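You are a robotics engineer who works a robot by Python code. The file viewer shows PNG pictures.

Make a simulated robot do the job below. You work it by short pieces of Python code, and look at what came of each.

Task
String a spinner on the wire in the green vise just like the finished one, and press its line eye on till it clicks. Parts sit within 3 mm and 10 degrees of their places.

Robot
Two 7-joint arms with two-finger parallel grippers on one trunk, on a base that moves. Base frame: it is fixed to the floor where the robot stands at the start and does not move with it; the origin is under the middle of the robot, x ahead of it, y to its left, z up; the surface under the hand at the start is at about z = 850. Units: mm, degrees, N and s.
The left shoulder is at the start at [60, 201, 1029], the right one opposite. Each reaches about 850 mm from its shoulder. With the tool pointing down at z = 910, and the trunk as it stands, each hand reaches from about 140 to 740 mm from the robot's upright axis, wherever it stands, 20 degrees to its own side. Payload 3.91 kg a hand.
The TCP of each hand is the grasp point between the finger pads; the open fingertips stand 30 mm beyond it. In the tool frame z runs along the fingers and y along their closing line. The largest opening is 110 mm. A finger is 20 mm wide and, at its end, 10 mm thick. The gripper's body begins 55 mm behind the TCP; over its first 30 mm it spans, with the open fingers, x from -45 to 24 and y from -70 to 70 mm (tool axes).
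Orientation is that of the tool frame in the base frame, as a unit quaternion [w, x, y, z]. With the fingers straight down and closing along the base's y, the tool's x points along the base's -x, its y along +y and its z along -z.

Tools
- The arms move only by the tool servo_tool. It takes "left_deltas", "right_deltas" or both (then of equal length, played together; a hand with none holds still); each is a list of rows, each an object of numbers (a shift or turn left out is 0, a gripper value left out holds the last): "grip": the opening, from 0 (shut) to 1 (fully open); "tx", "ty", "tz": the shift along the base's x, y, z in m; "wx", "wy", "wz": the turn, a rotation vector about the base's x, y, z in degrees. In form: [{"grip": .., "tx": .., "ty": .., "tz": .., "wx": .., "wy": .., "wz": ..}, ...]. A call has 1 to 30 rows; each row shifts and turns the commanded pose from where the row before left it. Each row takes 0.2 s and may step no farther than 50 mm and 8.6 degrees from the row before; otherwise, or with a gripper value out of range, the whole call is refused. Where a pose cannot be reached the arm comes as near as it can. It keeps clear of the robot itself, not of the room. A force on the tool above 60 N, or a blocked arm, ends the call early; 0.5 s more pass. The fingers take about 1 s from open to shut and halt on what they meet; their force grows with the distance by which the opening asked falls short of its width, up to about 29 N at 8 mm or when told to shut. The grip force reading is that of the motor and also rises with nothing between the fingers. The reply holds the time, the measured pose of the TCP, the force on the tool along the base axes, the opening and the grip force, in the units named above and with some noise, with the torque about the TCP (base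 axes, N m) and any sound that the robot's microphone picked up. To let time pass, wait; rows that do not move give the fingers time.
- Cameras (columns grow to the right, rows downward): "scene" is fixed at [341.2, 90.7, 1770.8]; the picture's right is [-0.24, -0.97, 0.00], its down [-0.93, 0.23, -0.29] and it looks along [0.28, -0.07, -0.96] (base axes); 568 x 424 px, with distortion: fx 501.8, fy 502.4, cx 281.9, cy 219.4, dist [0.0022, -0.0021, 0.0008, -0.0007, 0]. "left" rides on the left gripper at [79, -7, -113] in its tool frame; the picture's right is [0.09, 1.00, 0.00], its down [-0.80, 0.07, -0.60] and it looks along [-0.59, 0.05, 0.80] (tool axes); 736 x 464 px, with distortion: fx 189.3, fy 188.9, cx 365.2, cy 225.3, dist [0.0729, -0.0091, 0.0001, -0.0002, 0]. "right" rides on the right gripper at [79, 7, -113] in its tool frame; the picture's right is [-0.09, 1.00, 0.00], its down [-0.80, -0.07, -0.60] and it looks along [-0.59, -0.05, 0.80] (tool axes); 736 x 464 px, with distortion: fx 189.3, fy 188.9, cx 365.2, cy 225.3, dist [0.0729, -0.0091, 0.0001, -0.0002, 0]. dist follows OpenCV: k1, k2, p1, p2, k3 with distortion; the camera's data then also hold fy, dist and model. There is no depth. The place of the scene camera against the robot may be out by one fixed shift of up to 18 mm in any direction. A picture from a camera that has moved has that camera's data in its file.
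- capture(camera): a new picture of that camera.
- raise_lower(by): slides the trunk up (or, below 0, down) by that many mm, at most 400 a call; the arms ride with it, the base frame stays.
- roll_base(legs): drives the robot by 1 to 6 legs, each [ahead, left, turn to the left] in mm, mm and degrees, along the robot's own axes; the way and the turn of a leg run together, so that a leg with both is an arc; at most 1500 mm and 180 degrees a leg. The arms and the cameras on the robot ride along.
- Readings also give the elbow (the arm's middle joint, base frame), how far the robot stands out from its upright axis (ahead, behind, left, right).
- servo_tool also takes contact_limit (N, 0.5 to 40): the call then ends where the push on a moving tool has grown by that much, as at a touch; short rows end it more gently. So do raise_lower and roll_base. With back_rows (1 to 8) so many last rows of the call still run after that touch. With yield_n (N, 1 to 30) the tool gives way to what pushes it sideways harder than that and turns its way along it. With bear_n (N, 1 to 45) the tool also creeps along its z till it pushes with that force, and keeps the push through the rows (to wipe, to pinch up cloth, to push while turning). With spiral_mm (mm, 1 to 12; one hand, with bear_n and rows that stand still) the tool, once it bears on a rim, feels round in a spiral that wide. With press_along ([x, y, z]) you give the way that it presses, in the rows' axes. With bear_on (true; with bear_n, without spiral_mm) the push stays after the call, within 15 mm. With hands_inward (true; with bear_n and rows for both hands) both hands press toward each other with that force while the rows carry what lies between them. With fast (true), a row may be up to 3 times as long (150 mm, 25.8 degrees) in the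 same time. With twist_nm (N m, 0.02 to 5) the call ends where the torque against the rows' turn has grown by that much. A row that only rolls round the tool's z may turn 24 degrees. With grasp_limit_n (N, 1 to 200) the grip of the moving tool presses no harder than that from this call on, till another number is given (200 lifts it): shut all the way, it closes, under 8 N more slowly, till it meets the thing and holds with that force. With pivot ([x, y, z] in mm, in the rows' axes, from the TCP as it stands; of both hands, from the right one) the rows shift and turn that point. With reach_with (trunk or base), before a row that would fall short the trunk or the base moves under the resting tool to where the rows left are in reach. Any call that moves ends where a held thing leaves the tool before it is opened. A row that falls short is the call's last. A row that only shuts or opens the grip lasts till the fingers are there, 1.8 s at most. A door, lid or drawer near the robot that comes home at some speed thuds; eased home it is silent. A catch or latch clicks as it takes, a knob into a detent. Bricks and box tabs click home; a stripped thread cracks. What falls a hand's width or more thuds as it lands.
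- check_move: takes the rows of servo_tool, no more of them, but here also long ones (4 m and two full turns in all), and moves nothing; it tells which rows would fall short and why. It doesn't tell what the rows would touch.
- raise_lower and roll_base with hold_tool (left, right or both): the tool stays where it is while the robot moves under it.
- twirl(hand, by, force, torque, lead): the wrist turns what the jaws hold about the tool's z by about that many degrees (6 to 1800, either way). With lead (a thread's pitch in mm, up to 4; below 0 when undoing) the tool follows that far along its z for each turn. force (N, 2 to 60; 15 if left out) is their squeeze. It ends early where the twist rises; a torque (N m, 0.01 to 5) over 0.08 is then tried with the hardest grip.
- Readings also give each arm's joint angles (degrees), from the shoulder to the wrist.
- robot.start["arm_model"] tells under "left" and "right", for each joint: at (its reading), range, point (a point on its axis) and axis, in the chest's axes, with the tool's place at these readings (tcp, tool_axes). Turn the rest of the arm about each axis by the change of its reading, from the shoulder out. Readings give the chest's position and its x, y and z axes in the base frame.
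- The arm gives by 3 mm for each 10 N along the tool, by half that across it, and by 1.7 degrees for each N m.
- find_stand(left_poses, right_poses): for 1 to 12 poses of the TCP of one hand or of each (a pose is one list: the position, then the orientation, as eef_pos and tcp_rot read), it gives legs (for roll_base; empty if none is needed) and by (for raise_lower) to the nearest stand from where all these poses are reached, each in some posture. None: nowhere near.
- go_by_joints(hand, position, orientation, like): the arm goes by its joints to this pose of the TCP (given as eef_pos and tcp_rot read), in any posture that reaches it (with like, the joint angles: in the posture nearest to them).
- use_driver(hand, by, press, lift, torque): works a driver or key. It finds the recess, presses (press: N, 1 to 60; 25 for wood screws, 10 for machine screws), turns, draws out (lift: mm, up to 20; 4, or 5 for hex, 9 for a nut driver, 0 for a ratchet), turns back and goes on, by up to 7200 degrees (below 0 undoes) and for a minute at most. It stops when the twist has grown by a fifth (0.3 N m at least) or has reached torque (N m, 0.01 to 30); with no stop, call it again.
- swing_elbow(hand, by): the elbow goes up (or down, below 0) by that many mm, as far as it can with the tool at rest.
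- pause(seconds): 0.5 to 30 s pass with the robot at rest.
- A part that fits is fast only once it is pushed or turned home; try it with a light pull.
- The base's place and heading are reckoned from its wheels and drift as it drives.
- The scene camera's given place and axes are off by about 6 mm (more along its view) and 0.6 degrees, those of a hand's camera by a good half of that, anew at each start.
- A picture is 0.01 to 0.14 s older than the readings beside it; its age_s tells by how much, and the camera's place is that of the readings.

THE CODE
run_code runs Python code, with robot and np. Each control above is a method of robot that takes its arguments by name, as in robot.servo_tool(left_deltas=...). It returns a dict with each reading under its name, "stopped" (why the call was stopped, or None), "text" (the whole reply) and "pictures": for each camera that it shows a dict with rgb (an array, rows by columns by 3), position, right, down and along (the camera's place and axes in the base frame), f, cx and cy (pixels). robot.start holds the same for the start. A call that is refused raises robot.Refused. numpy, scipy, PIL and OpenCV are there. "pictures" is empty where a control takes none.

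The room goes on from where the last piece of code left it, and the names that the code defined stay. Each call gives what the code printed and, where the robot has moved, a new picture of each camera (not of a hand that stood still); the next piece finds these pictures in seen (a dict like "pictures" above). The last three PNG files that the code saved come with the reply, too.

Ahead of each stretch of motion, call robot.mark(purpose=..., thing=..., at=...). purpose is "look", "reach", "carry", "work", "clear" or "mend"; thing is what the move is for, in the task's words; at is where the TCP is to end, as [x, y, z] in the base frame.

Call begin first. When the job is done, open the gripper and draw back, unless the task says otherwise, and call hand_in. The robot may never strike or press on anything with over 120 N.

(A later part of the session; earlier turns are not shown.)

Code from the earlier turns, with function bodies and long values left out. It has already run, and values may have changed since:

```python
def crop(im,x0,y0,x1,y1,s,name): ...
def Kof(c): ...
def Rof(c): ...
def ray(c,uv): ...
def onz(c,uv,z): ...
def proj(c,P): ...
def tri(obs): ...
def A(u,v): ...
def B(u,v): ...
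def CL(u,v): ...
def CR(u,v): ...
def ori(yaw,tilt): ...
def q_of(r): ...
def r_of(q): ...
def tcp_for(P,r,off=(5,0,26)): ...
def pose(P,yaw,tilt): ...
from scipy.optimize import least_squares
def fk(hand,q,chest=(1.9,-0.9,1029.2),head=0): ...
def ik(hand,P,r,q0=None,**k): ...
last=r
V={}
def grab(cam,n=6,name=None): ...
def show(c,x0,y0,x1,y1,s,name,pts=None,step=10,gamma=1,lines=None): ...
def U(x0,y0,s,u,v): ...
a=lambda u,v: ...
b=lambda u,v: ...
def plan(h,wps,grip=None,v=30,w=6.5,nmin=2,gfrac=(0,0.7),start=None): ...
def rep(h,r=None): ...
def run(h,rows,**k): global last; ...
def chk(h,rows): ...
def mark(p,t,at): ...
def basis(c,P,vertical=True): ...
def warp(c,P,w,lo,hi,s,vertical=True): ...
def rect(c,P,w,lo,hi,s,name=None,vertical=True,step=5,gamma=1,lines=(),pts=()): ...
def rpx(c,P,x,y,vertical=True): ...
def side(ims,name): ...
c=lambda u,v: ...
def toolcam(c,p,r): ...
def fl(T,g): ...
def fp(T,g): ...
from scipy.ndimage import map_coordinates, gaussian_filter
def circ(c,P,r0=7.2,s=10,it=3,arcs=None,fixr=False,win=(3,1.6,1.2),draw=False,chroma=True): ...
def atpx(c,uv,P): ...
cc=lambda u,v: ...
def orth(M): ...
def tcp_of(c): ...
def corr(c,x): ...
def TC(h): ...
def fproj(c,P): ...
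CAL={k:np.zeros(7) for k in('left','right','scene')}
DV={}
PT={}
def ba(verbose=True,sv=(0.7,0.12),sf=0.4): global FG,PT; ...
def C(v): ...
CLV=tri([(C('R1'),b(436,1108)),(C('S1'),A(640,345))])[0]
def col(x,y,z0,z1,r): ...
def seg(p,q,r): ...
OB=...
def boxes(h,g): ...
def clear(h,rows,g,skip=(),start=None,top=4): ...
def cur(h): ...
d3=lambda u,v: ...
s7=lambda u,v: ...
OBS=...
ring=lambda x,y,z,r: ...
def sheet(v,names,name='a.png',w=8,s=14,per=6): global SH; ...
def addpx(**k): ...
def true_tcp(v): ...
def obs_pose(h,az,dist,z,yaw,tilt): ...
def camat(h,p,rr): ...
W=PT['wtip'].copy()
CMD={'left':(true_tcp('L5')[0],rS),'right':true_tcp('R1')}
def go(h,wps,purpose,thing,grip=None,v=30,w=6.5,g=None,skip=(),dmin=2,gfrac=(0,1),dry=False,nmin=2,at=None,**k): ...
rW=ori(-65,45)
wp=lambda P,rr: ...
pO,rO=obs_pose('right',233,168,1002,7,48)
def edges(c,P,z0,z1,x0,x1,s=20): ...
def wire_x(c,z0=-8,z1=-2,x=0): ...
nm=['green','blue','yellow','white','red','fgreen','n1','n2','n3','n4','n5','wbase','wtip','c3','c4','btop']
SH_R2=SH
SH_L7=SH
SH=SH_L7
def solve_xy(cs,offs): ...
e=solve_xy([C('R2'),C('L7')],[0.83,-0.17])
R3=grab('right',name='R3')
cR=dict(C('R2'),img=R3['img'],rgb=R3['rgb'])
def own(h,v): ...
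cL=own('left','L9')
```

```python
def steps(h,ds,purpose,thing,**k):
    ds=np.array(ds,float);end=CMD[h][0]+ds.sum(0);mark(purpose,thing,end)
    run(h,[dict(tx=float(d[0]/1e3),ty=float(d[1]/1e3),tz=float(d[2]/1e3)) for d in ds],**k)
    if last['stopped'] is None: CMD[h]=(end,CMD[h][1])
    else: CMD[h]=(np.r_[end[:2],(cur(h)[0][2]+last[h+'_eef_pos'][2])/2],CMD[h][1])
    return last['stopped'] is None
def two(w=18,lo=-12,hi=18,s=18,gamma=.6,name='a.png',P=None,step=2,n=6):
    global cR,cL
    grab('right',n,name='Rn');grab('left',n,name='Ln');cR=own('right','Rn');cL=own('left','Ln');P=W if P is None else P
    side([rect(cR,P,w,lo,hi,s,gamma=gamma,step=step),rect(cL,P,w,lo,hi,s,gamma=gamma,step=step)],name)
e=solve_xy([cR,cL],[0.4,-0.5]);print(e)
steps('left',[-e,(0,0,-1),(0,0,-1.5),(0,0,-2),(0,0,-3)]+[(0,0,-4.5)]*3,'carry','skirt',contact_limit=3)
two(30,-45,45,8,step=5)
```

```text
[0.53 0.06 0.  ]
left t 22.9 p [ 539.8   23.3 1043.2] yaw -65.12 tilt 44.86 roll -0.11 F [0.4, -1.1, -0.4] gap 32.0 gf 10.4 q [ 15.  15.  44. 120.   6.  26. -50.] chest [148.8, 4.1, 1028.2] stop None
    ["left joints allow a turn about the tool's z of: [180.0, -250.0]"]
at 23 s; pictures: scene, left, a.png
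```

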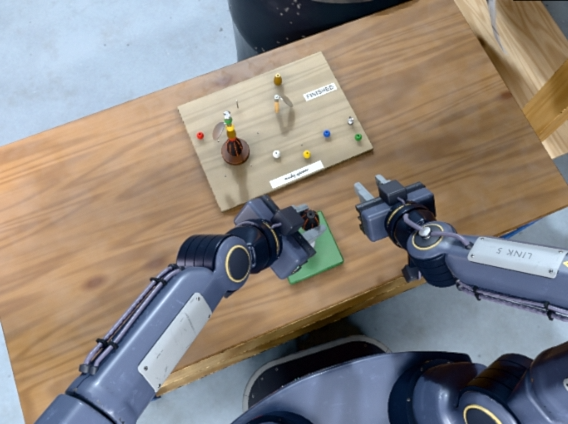

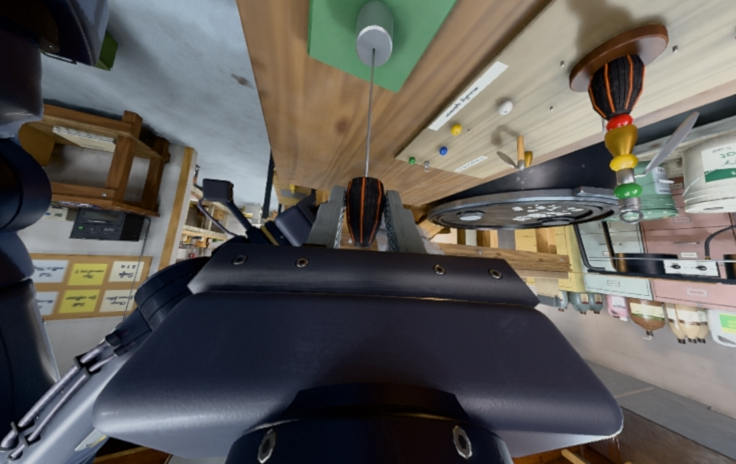

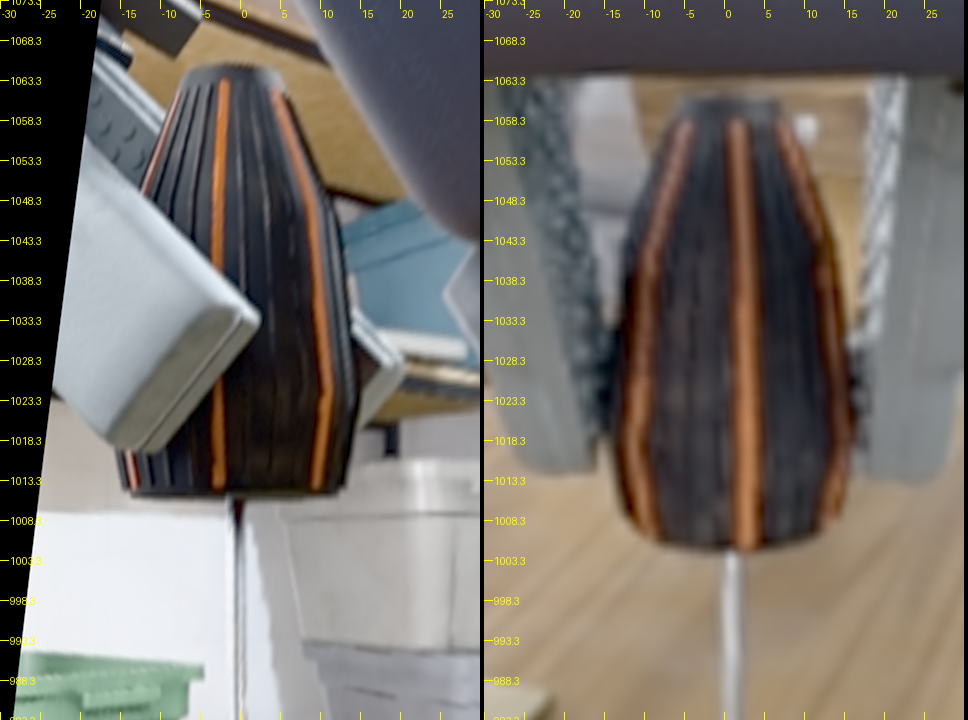

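```python
chk('left',[dict(tz=-.005)]*22)
steps('left',[(0,0,-5)]*22,'carry','skirt',contact_limit=4)
two(35,-25,90,6,step=5,P=PT['wbase'])
```

```text
every row is in reach
left t 27.7 p [540.9  22.5 931.7] yaw -65.10 tilt 44.88 roll -0.22 F [0.7, -1.1, 0.2] gap 32.0 gf 10.1 q [ 13.  31.  35. 127.  -2.   5. -54.] chest [149.0, 4.2, 1028.2] stop None
    ["left joints allow a turn about the tool's z of: [190.0, -300.0]"]
at 28 s; pictures: scene, left, a.png
```

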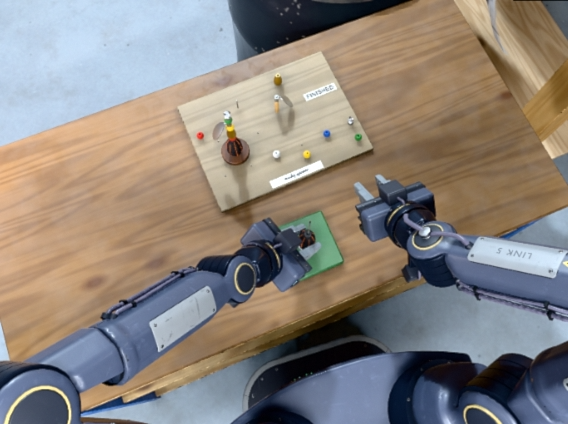

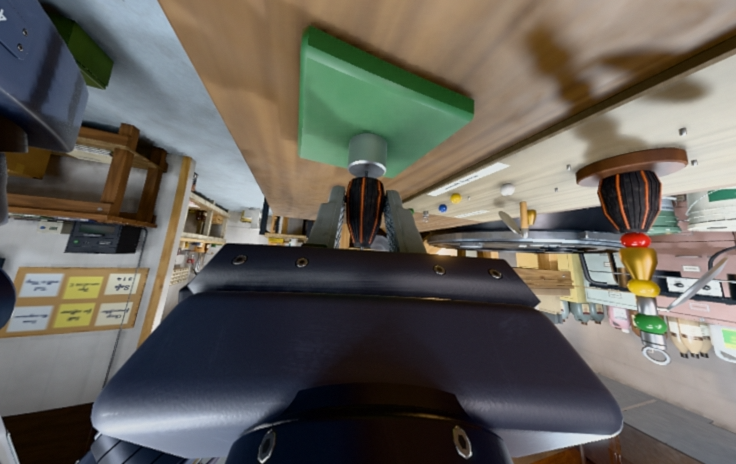

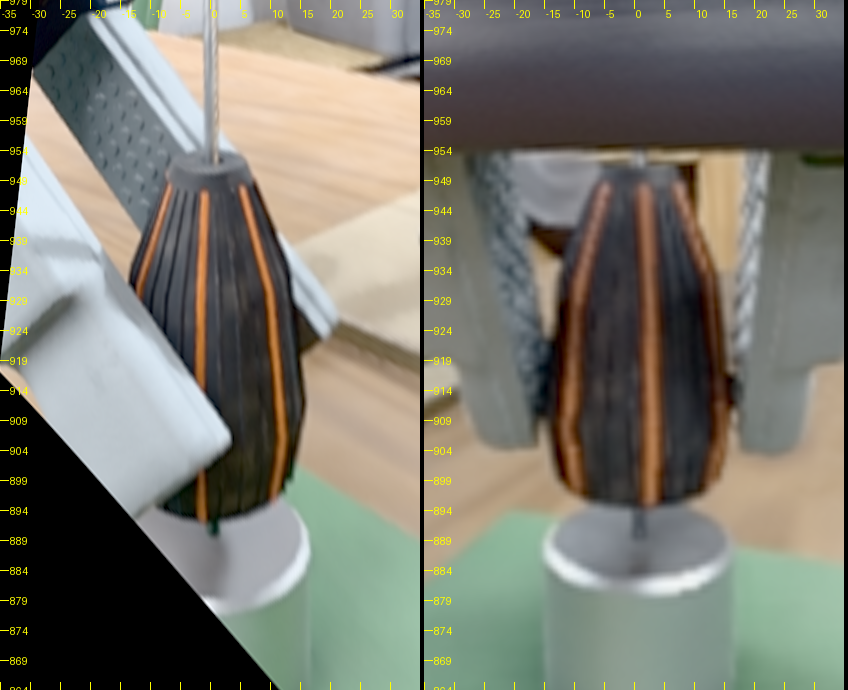

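```python
ba(0,sv=(0.8,0.13));W=PT['wtip'].copy();print(W,PT['wbase'],PT['red'],true_tcp('R2')[0],CMD['right'][0])
mark('carry','skirt',CMD['left'][0]-[0,0,7])
run('left',[dict(tz=-.004),dict(tz=-.003),dict(grip=42/110)]);CMD['left']=(CMD['left'][0]-[0,0,7],rW)
OB['wire']=col(W[0],W[1],887,1028,1.5);OB['stack']=col(W[0],W[1],900,925,15.5)
BO=np.array([5.2,0,25.8])
rB=ori(-72,30);pB=tcp_for(PT['red'],rB,BO);pre=pB+[-1,7,24]
clear('left',plan('left',[(pB,rB)],start=(pre,rB)),26,start=(pre,rB))
p0=CMD['left'][0];back=-rW.apply([0,0,1.])
go('left',[(p0+back*45,rW),((650,165,1000),ori(-68,40)),((780,205,975),ori(-71,33)),(pre,rB)],'reach','red bead',grip=26,g=42,gfrac=(.4,1),at=pB)
L10=grab('left',name='L10');sheet('L10',['red','n1','n2','n3','n4','c1','c4','pint','pinb','btop','blue'],'a.png')
grab('right',name='Rn');rect(own('right','Rn'),PT['wbase'],35,-25,90,6,'b.png')
```

```text
cost 62.93652768160718 202 g [  9.76  29.79   1.11 857.72 866.18]
left [-1.21  1.77  2.56  0.03  0.52  0.14  0.03] +- [0.32 0.37 0.7  0.09 0.1  0.07 0.21]
right [ 0.56  0.79  7.5  -0.16  0.64  0.03  0.33] +- [0.48 0.45 0.74 0.13 0.15 0.1  0.28]
scene [-9.38  1.12 -7.36  0.   -0.38  0.21 -0.08] +- [2.91 3.09 4.24 0.18 0.17 0.11 0.38]
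[ 546.48    9.43 1029.06] [546.62   9.44 890.  ] [817.71 156.54 866.24] [ 583.09 -114.01  984.  ] [ 582.02 -114.89  985.3 ]
left t 28.8 p [540.9  23.5 926.8] yaw -64.44 tilt 44.90 roll -0.22 F [0.5, -0.2, -0.2] gap 42.0 gf 0.1 q [ 13.  32.  34. 128.  -2.   4. -54.] chest [148.9, 4.3, 1028.2] stop None
    ["left joints allow a turn about the tool's z of: [190.0, -300.0]"]
[('board', 2.5, 'tip-', 2), ('red', 4.6, 'tip+', 2), ('finblade', 8.3, 'body', 2), ('nails', 12.5, 'tip-', 2)]
[('stack', 3.0, 'tip+', 1), ('vise', 14.9, 'tip+', 0), ('wire', 17.0, 'tip+', 1), ('red', 22.2, 'tip-', 16)]
every row is in reach
left t 32.7 p [813.5 172.  915.3] yaw -71.64 tilt 30.06 roll -0.04 F [0.3, 1.0, -0.2] gap 25.7 gf 0.0 q [ 13.  62.  32.  50. -21.  65. -67.] chest [148.8, 3.3, 1029.4] stop None
    ["left joints allow a turn about the tool's z of: [110.0, -260.0]"]
at 33 s; pictures: scene, left, a.png, b.png
```

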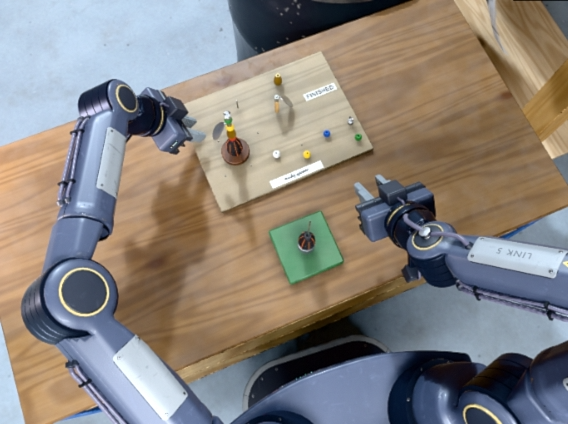

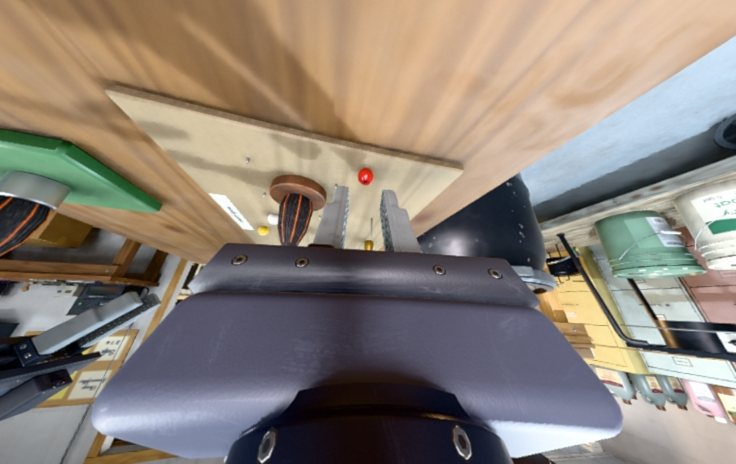

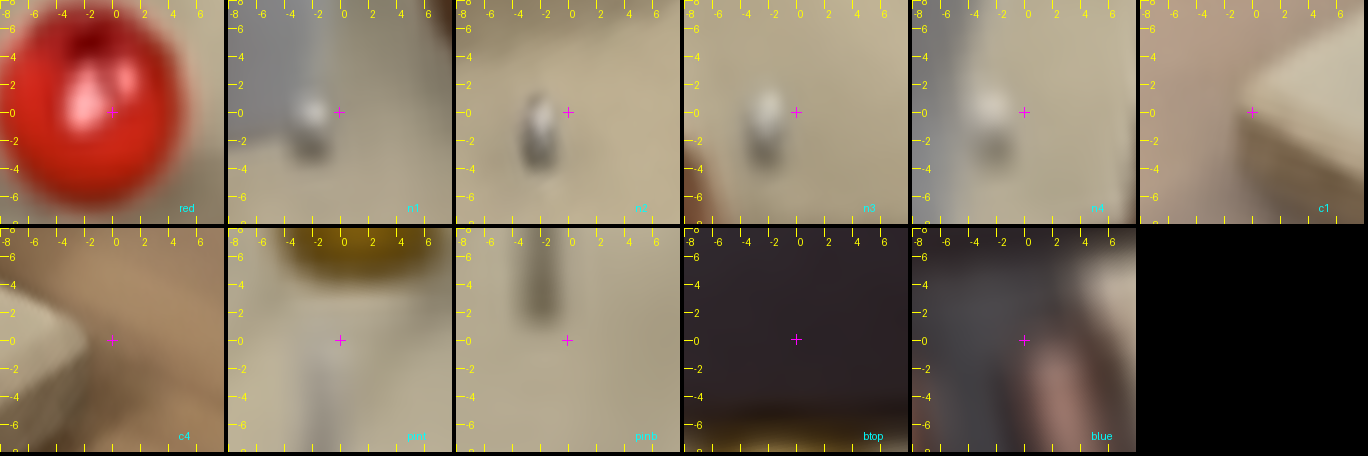

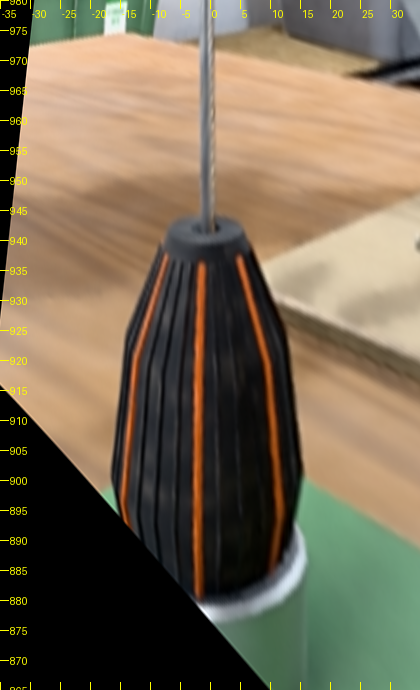

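```python
addpx(n1=(312,102),n2=(539,108),n3=(765,100),n4=(994,100),c1=(1237,108,.8),c4=(88,345,.8),pinb=(541,320,.5))
o=circ(C('L10'),PT['red']);OBS.append(('L10','red',o['uv'],.15));print(o['xy'],o['r'])
def fitview(v,sv=(0.9,0.14)):
    ob=[o for o in OBS if o[0]==v and o[1] in PT];P=np.array([PT[o[1]] for o in ob]);uv=np.array([o[2] for o in ob]);s=np.array([o[3] for o in ob]);h=V[v]['cam']
    so=least_squares(lambda x:np.r_[((fproj(corr(corr(V[v],x),CAL[h]),P)-uv)/s[:,None]).ravel(),x/np.repeat(sv,3)],np.zeros(6),loss='soft_l1',f_scale=2)
    DV[v]=so.x;p,r_=true_tcp(v);print(v,'dv',so.x,'cost %.1f'%so.cost,'true-cmd',p-CMD[h][0],(r_*CMD[h][1].inv()).as_rotvec(degrees=True));return p,r_
def rebase(h,v,off):
    p,r_=fitview(v);CMD[h]=(p+r_.apply(off)-CMD[h][1].apply(off),CMD[h][1])
rebase('left','L10',BO)
go('left',[(pB+[0,1.5,9],rB),(pB,rB)],'reach','red bead',v=7,dmin=1,contact_limit=3)
L11=grab('left',name='L11');cL=own('left','L11');o=circ(cL,PT['red'],draw=True);print(o['xy'],o['r'])
side([rect(cL,PT['red'],30,-25,25,10,vertical=False,pts=[PT['red']]),o['im']],'a.png')
```

```text
[-1.69  0.49] 6.943690450149129
L10 dv [-1.37 -0.13 -0.4   0.15 -0.13  0.14] cost 4.7 true-cmd [-1.11  0.24  0.41] [0.09 0.02 0.01]
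[('board', 2.5, 'tip-', 5), ('red', 4.5, 'tip+', 5), ('finblade', 8.3, 'body', 5), ('nails', 12.5, 'tip-', 5)]
every row is in reach
left t 34.3 p [816.3 162.8 891.1] yaw -71.66 tilt 30.12 roll -0.13 F [0.2, 0.4, -0.1] gap 25.7 gf 0.1 q [ 13.  64.  31.  50. -21.  62. -68.] chest [148.9, 3.3, 1029.4] stop None
    ["left joints allow a turn about the tool's z of: [110.0, -260.0]"]
[ 0.23 -1.17] 7.04936827685431
at 34 s; pictures: scene, left, a.png
```

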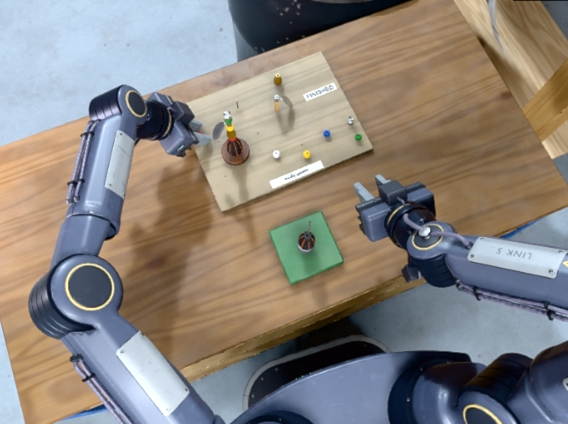

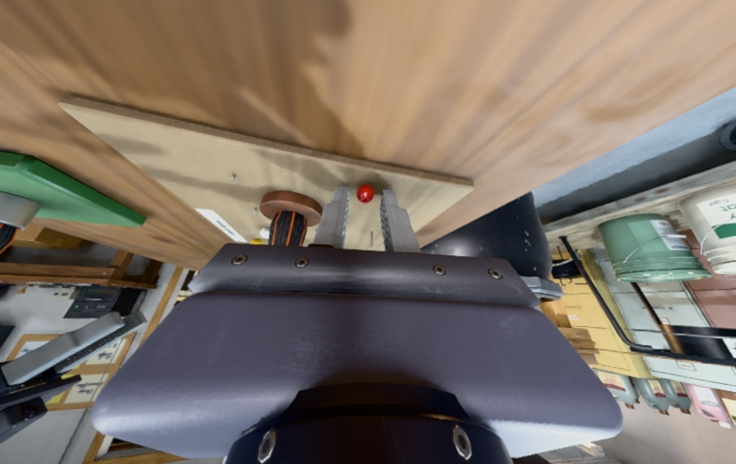

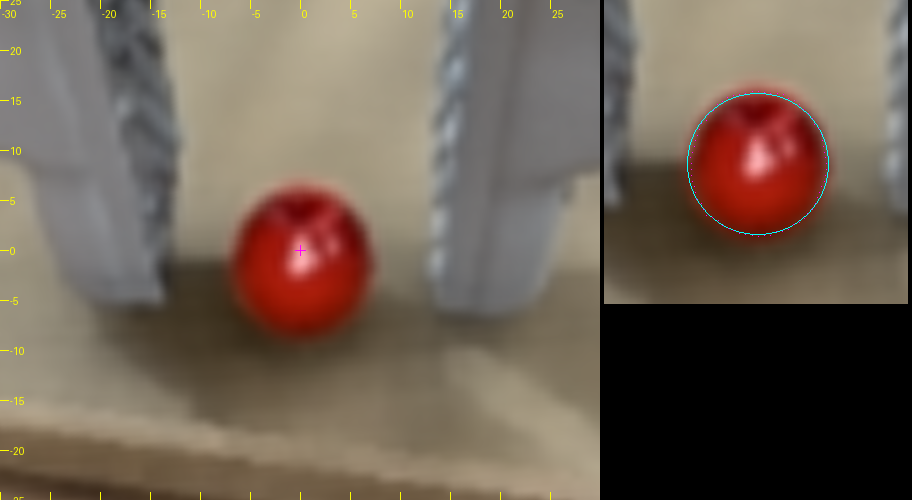

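```python
mark('reach','red bead',pB-[0,0,1]);run('left',[dict(tz=-.001),dict(grip=0)],grasp_limit_n=11)
L12=grab('left',name='L12');cL=own('left','L12');o=circ(cL,PT['red'],draw=True);print(o['xy'],o['r'])
side([rect(cL,PT['red'],30,-25,25,10,vertical=False,pts=[PT['red']]),o['im']],'a.png')
```

```text
left t 36.2 p [815.3 165.5 889.9] yaw -71.80 tilt 29.71 roll 0.06 F [0.3, 0.4, 0.8] gap 15.0 gf 9.0 q [ 13.  64.  31.  50. -21.  62. -68.] chest [148.7, 3.3, 1029.4] stop None
    ["left joints allow a turn about the tool's z of: [110.0, -260.0]"]
[-0.   -0.08] 7.2047426843463915
at 36 s; pictures: scene, left, a.png
```

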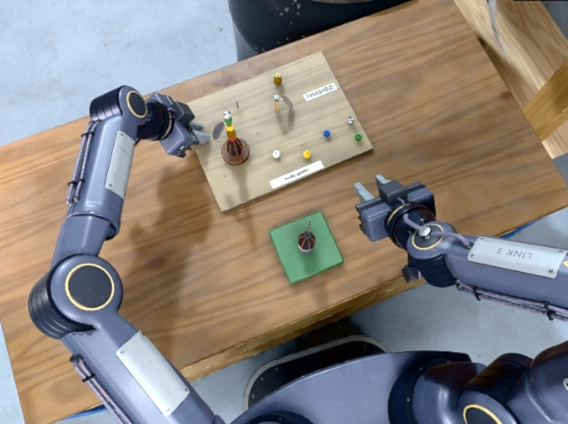

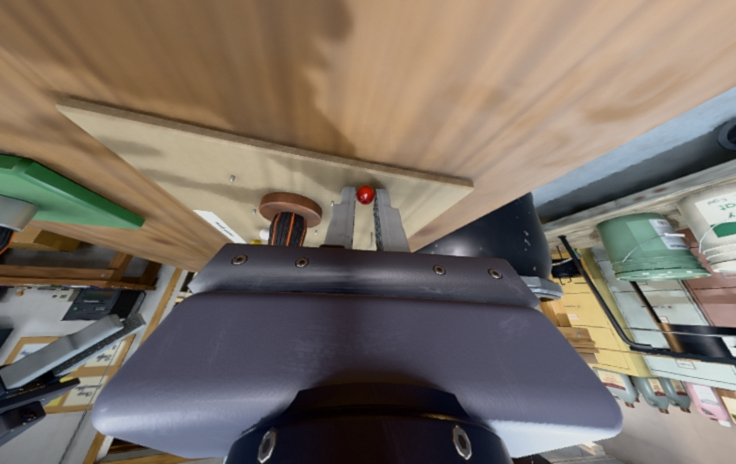

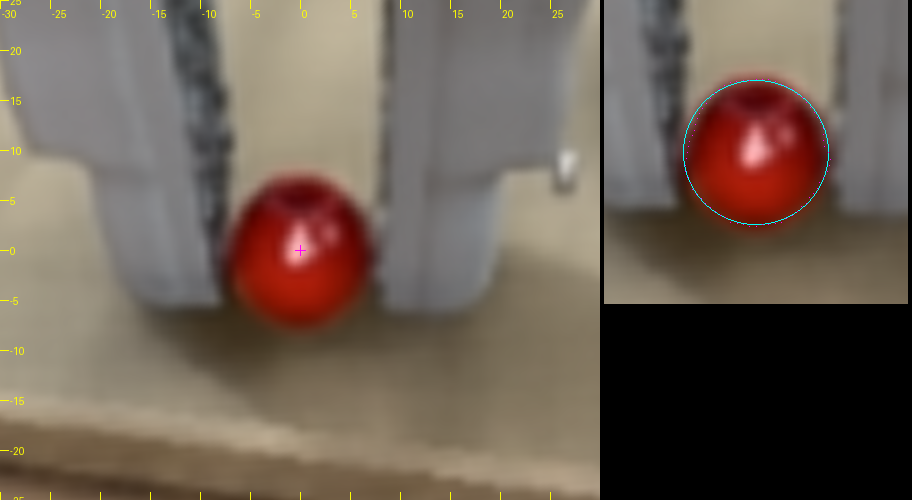

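```python
del OB['red'];off=BO;rW=ori(-62,30);B0=PT['red']
go('left',[wp(B0+[2,6,25],rB),wp((800,190,965),ori(-71,30)),wp((735,185,1035),ori(-69,30)),wp((630,105,1062),ori(-65,30)),wp(W+[8,10,30],rW),wp(W+[0,0,13],rW)],'carry','red bead',v=28,dmin=1)
two(16,-8,26,18)
```

```text
[('board', 5.5, 'tip+', 0), ('finblade', 10.4, 'body', 0), ('wire', 10.4, 'tip+', 18), ('nails', 17.8, 'tip-', 0)]
every row is in reach
left t 40.5 p [ 543.1   16.3 1066.3] yaw -61.80 tilt 29.90 roll -0.07 F [-0.5, -0.1, 0.5] gap 15.0 gf 8.0 q [  0.  17.  39. 108. -17.  45. -20.] chest [148.0, 3.0, 1029.2] stop None
    ["left joints allow a turn about the tool's z of: [190.0, -210.0]"]
at 40 s; pictures: scene, left, a.png
```

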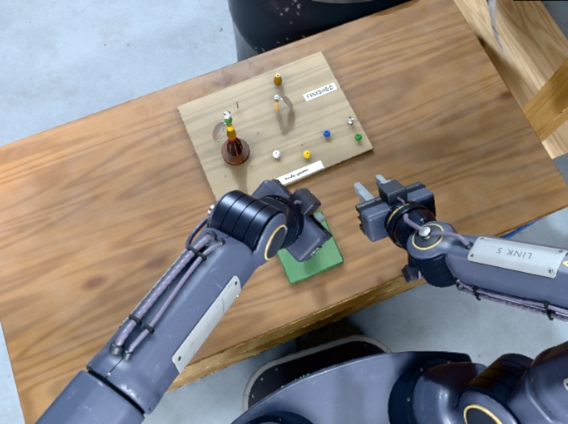

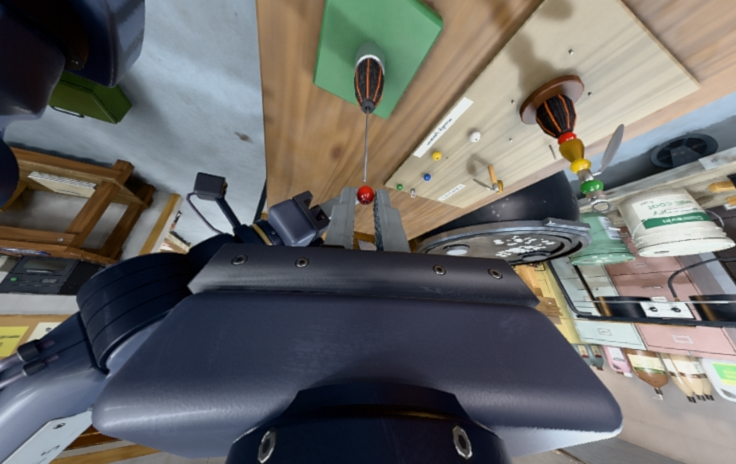

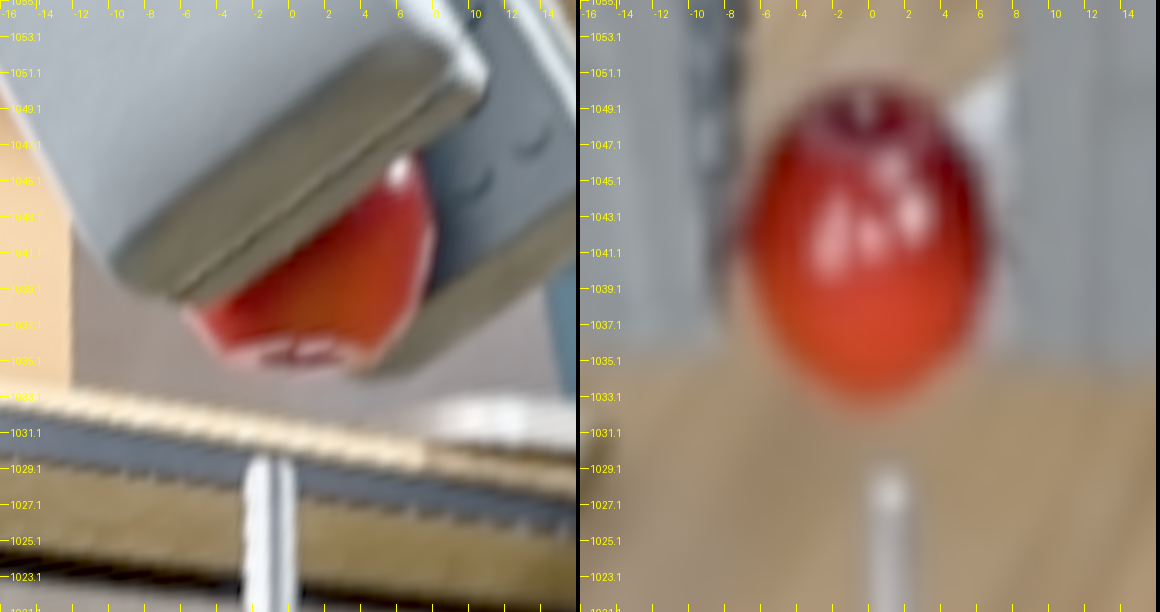

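```python
e=solve_xy([cR,cL],[1.66,-1.3]);print(e)
steps('left',[-e*.6+[0,0,-1.5],-e*.4+[0,0,-1.7]],'carry','red bead')
two(16,-10,20,18)
```

```text
[ 1.76 -0.38  0.  ]
left t 41.1 p [ 542.3   17.  1062.6] yaw -61.79 tilt 29.75 roll -0.04 F [-0.6, -1.0, 0.5] gap 15.0 gf 8.6 q [  1.  17.  39. 109. -17.  44. -21.] chest [148.0, 3.0, 1029.2] stop None
    ["left joints allow a turn about the tool's z of: [190.0, -210.0]"]
at 41 s; pictures: scene, left, a.png
```

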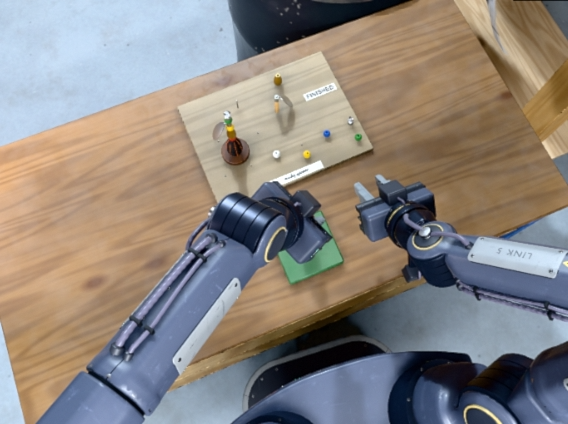

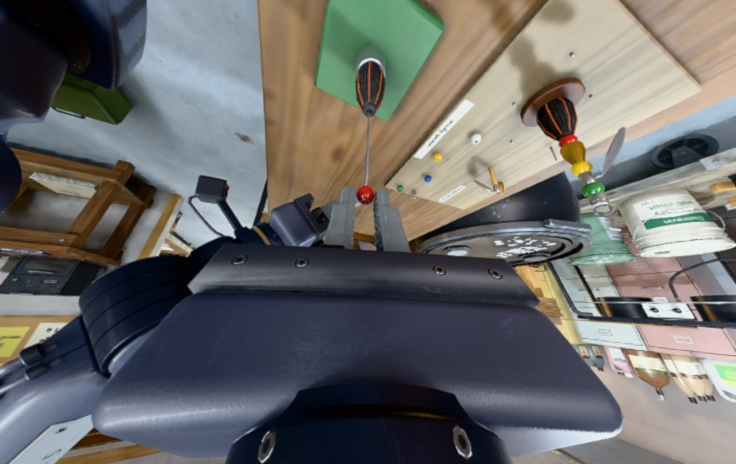

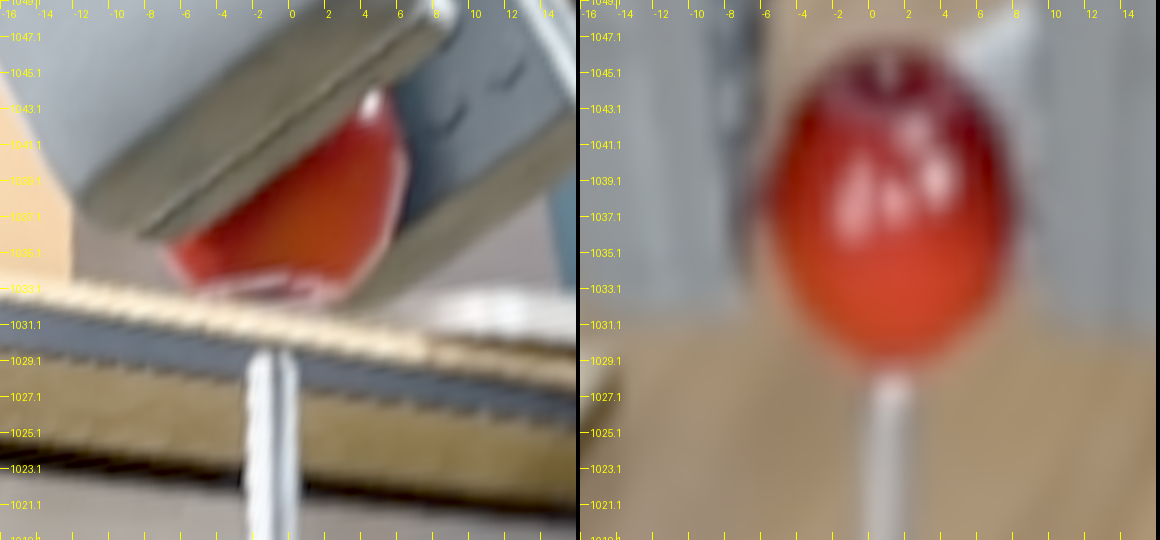

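```python
steps('left',[(0,0,-2),(0,0,-1.5),(0,0,-1.5),(0,0,-2),(0,0,-4)]+[(0,0,-5)]*15,'carry','red bead',contact_limit=3)
two(25,-20,40,10,step=5,P=np.array([W[0],W[1],942]))
```

```text
left t 45.5 p [541.7  17.4 977.4] yaw -61.96 tilt 29.75 roll -0.26 F [0.0, -0.9, -0.6] gap 15.0 gf 9.0 q [ -1.  24.  32. 118. -25.  29. -17.] chest [148.1, 3.0, 1029.2] stop None
    ["left joints allow a turn about the tool's z of: [190.0, -270.0]"]
at 46 s; pictures: scene, left, a.png
```

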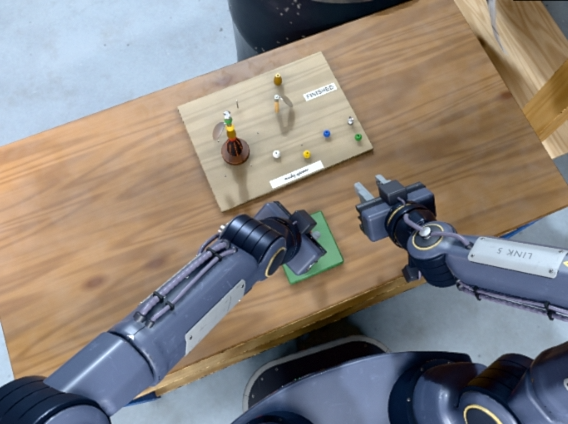

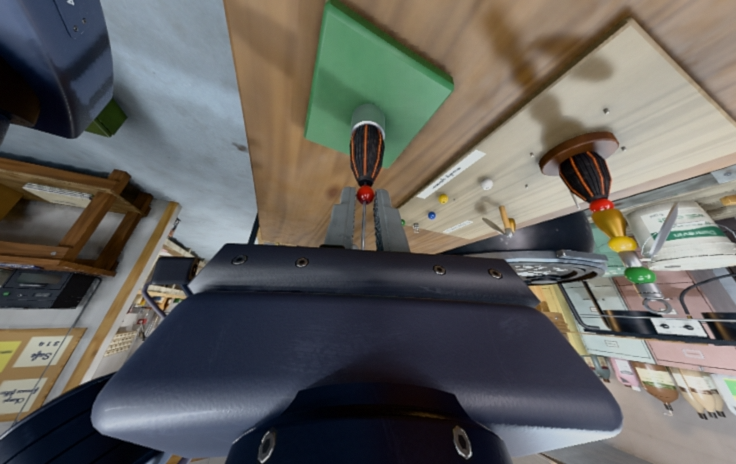

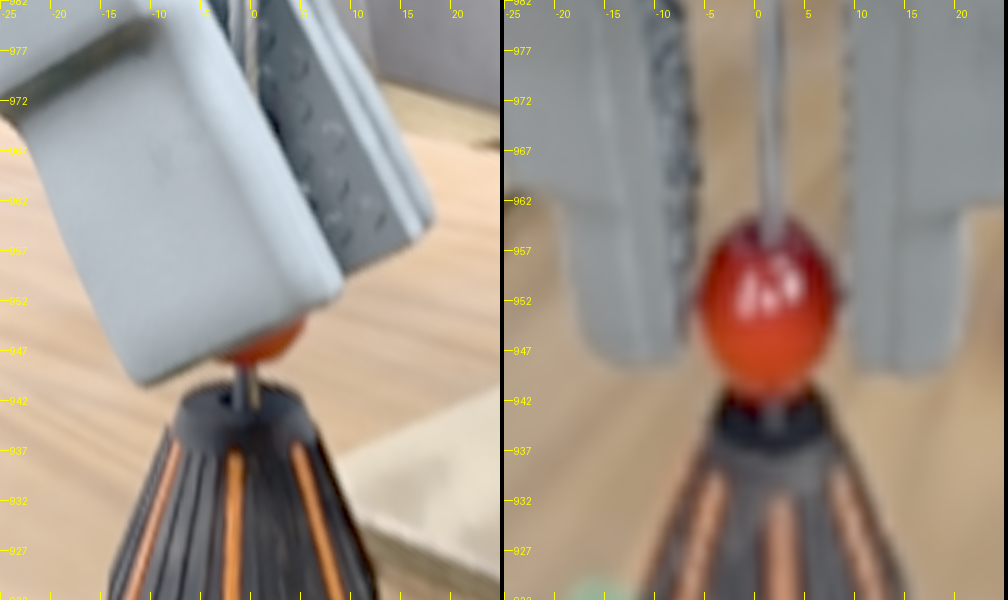

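```python
V['L13']=V['Ln']
for az,dist,z,yaw,tilt in[(132,178,970,-2,46),(130,175,975,-4,46),(135,180,965,1,48)]:
    p,rr=obs_pose('left',az,dist,z,yaw,tilt);q,e=ik('left',p,rr,last['left_joint angles'],chest=last['chest position'],head=2.85)
    print(p,np.round(q),round(e,1),proj(camat('left',p,rr),[W+[0,0,40],W+[0,0,15],W,PT['wbase']]).round().tolist());rows=plan('left',[(p,rr)]);chk('left',rows)
FIN=PT['fgreen']
print(FIN,CLV)
side([rect(C(v),(FIN[0],FIN[1],980),45,-65,55,5) for v in('L2','L7','R2')],'a.png')
side([rect(C(v),(839,-7,890),45,-40,35,5) for v in('L4','L7','R1')],'b.png')
side([rect(C(v),(772.5,-143.5,870),14,-18,20,9,vertical=False) for v in('L2','L7','L1','R2','R1','S1')],'c.png')
```

```text
[563.48 143.66 948.54] [-18.  19.   4. 138.  58. -32. -56.] 0.0 [[57.0, 451.0], [74.0, 389.0], [84.0, 355.0], [146.0, 102.0]]
every row is in reach
[570.08 140.69 953.54] [-19.  18.   2. 136.  58. -29. -58.] 0.0 [[59.0, 443.0], [76.0, 380.0], [86.0, 346.0], [148.0, 92.0]]
every row is in reach
[555.68 145.79 948.3 ] [-18.  19.   6. 140.  57. -38. -50.] 0.0 [[68.0, 442.0], [82.0, 385.0], [90.0, 352.0], [141.0, 101.0]]
every row is in reach
[767.26  96.08 995.91] [840.18  -6.66 905.5 ]
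at 46 s; pictures: scene, a.png, b.png, c.png
```

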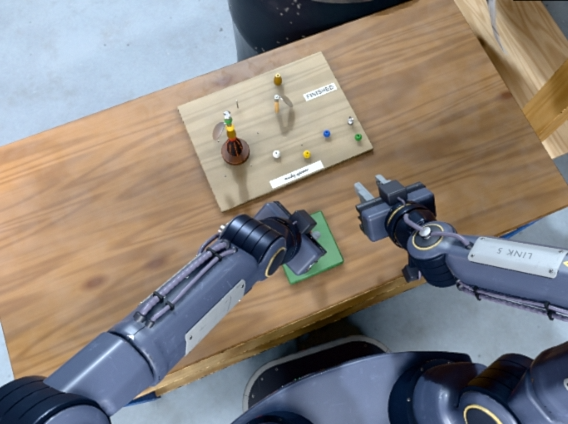

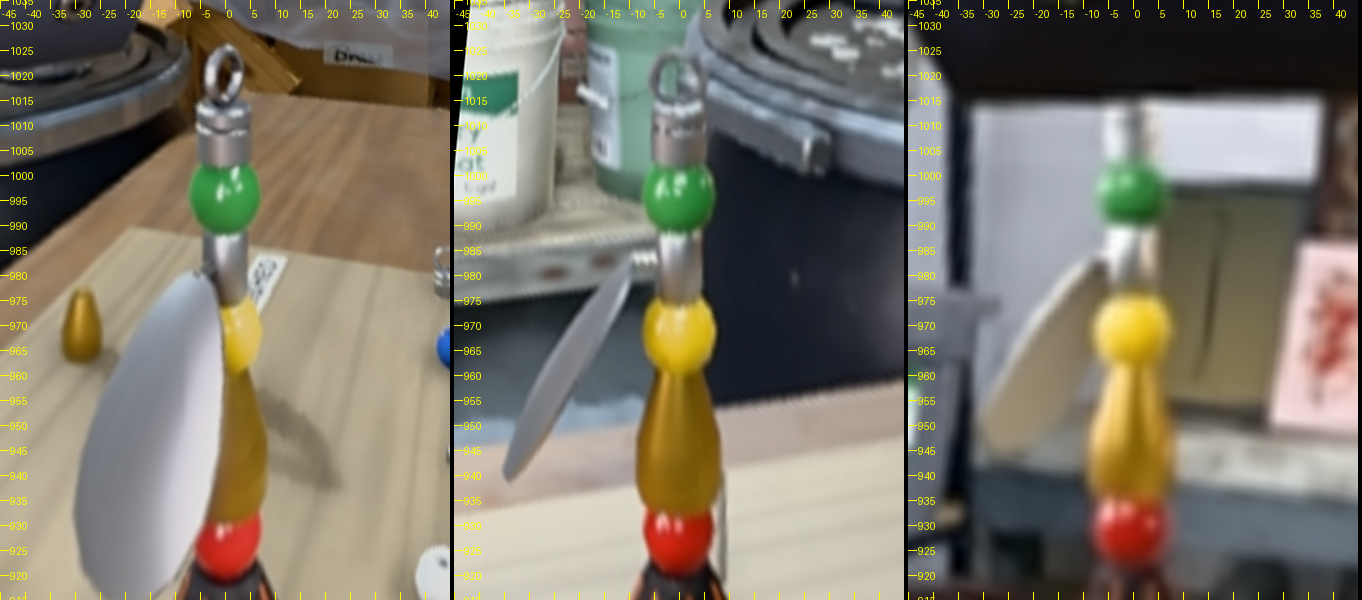

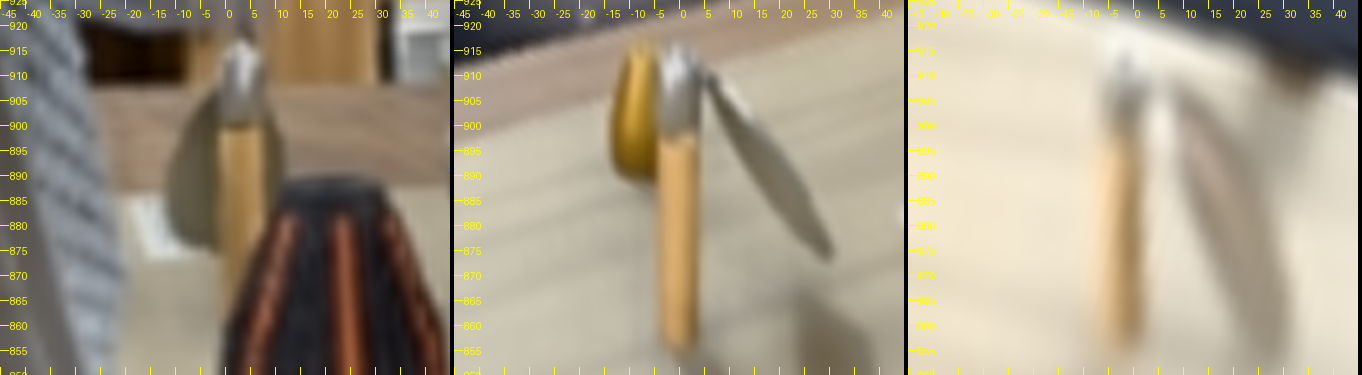

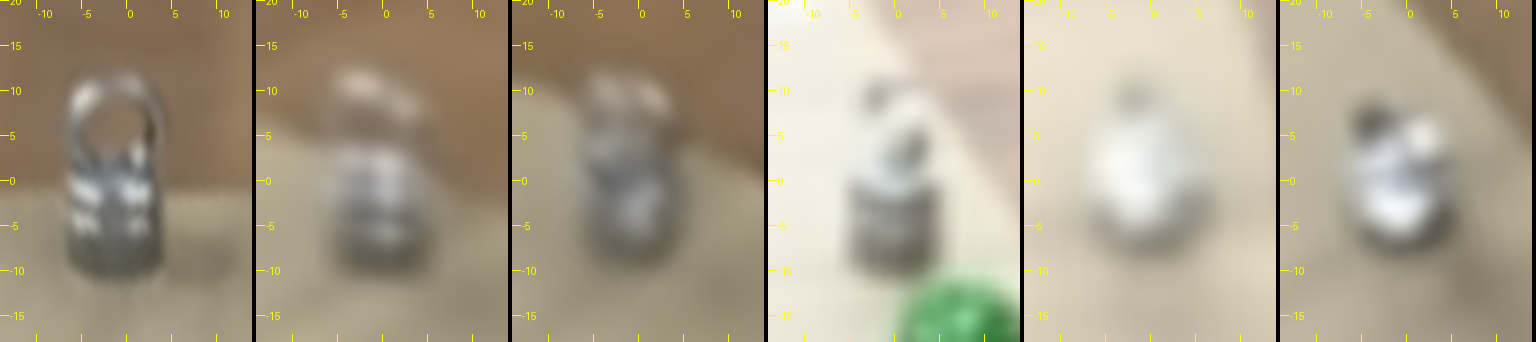

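```python
OB['stack']=col(W[0],W[1],900,925,15.5)
pO,rO=obs_pose('left',131,176,973,-3,46)
mark('clear','red bead',CMD['left'][0]-[0,0,2.5])
run('left',[dict(tz=-.0025),dict(grip=28/110)]);CMD['left']=(CMD['left'][0]-[0,0,2.5],rW)
p0=CMD['left'][0];hb=np.array([-np.cos(np.radians(-62)),-np.sin(np.radians(-62)),0])
go('left',[(p0+hb*32+[0,0,10],ori(-60,32)),((535,100,975),ori(-30,40)),(pO,rO)],'clear','red bead',v=25,dmin=1)
CLV=np.array([837.5,-6,906]);CB=CLV+[4,-35,-44]
OB['clevis']=col(CLV[0],CLV[1],860,909,5)+seg(CLV+[1,-10,0],CB,11);OB['brass']=col(PT['btop'][0],PT['btop'][1],866,877,8);OB['eye']=col(773.5,-143.5,863,877,6)
for n in('white','yellow','blue','green'): OB[n]=[tuple(PT[n])+(7.3,)]
BR=np.array([PT['btop'][0],PT['btop'][1],867.5]);off=np.array([4,0,24.5]);rB=ori(56,35);pB=tcp_for(BR,rB,off);pre=pB+[-5,-8,28]
clear('right',plan('right',[(pB,rB)],start=(pre,rB)),28,start=(pre,rB))
go('right',[((760,-95,985),ori(35,40)),(pre+[-18,-20,28],ori(54,35)),(pre,rB)],'reach','brass body',at=pB)
R4=grab('right',name='R4');sheet('R4',['btop','pint','pinb','n1','n3','n4','n5','c1','c2','c4','white','yellow','blue'],'a.png',per=7,s=12)
rect(C('R4'),BR,30,-25,35,10,'b.png',lines=[[BR-[0,0,9],PT['btop']]])
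grab('left',name='L14');rect(own('left','L14'),PT['wbase'],35,-25,160,5,'c.png',step=10)
```

```text
left t 46.4 p [543.   17.2 975.5] yaw -61.96 tilt 29.75 roll -0.26 F [-0.4, -0.5, 0.2] gap 27.8 gf 0.0 q [ -1.  25.  32. 118. -26.  29. -17.] chest [148.1, 3.0, 1029.2] stop None
    ["left joints allow a turn about the tool's z of: [190.0, -270.0]"]
[('stack', 9.9, 'tip+', 0), ('wire', 10.4, 'tip+', 1), ('vise', 55.6, 'tip+', 0), ('board', 65.8, 'tip-', 12)]
every row is in reach
left t 49.5 p [568.5 141.9 951.8] yaw -2.87 tilt 45.80 roll -0.03 F [-0.4, -0.7, 0.3] gap 27.8 gf 0.1 q [ -32.   19.  -12.  137. -124.   27.  128.] chest [147.9, 3.0, 1029.2] stop None
    ["left joints allow a turn about the tool's z of: [340.0, -50.0]"]
[('board', 1.8, 'tip+', 2), ('brass', 5.9, 'tip+', 1), ('clevis', 7.2, 'f+', 2), ('eye', 30.3, 'cam', 2)]
[('clevis', 10.6, 'f+', 13), ('brass', 14.3, 'tip+', 13), ('board', 29.8, 'tip+', 13), ('eye', 55.8, 'cam', 13)]
every row is in reach
right t 52.8 p [888.7 -41.1 916.4] yaw 55.92 tilt 34.73 roll 0.15 F [-0.3, -1.0, -0.2] gap 28.3 gf 0.1 q [  9.  71.  44.  40. -40.  57. -39.] chest [148.7, 3.7, 1027.8] stop None
    ["right joints allow a turn about the tool's z of: [230.0, -140.0]"]
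at 53 s; pictures: scene, right, left, a.png, b.png, c.png
```

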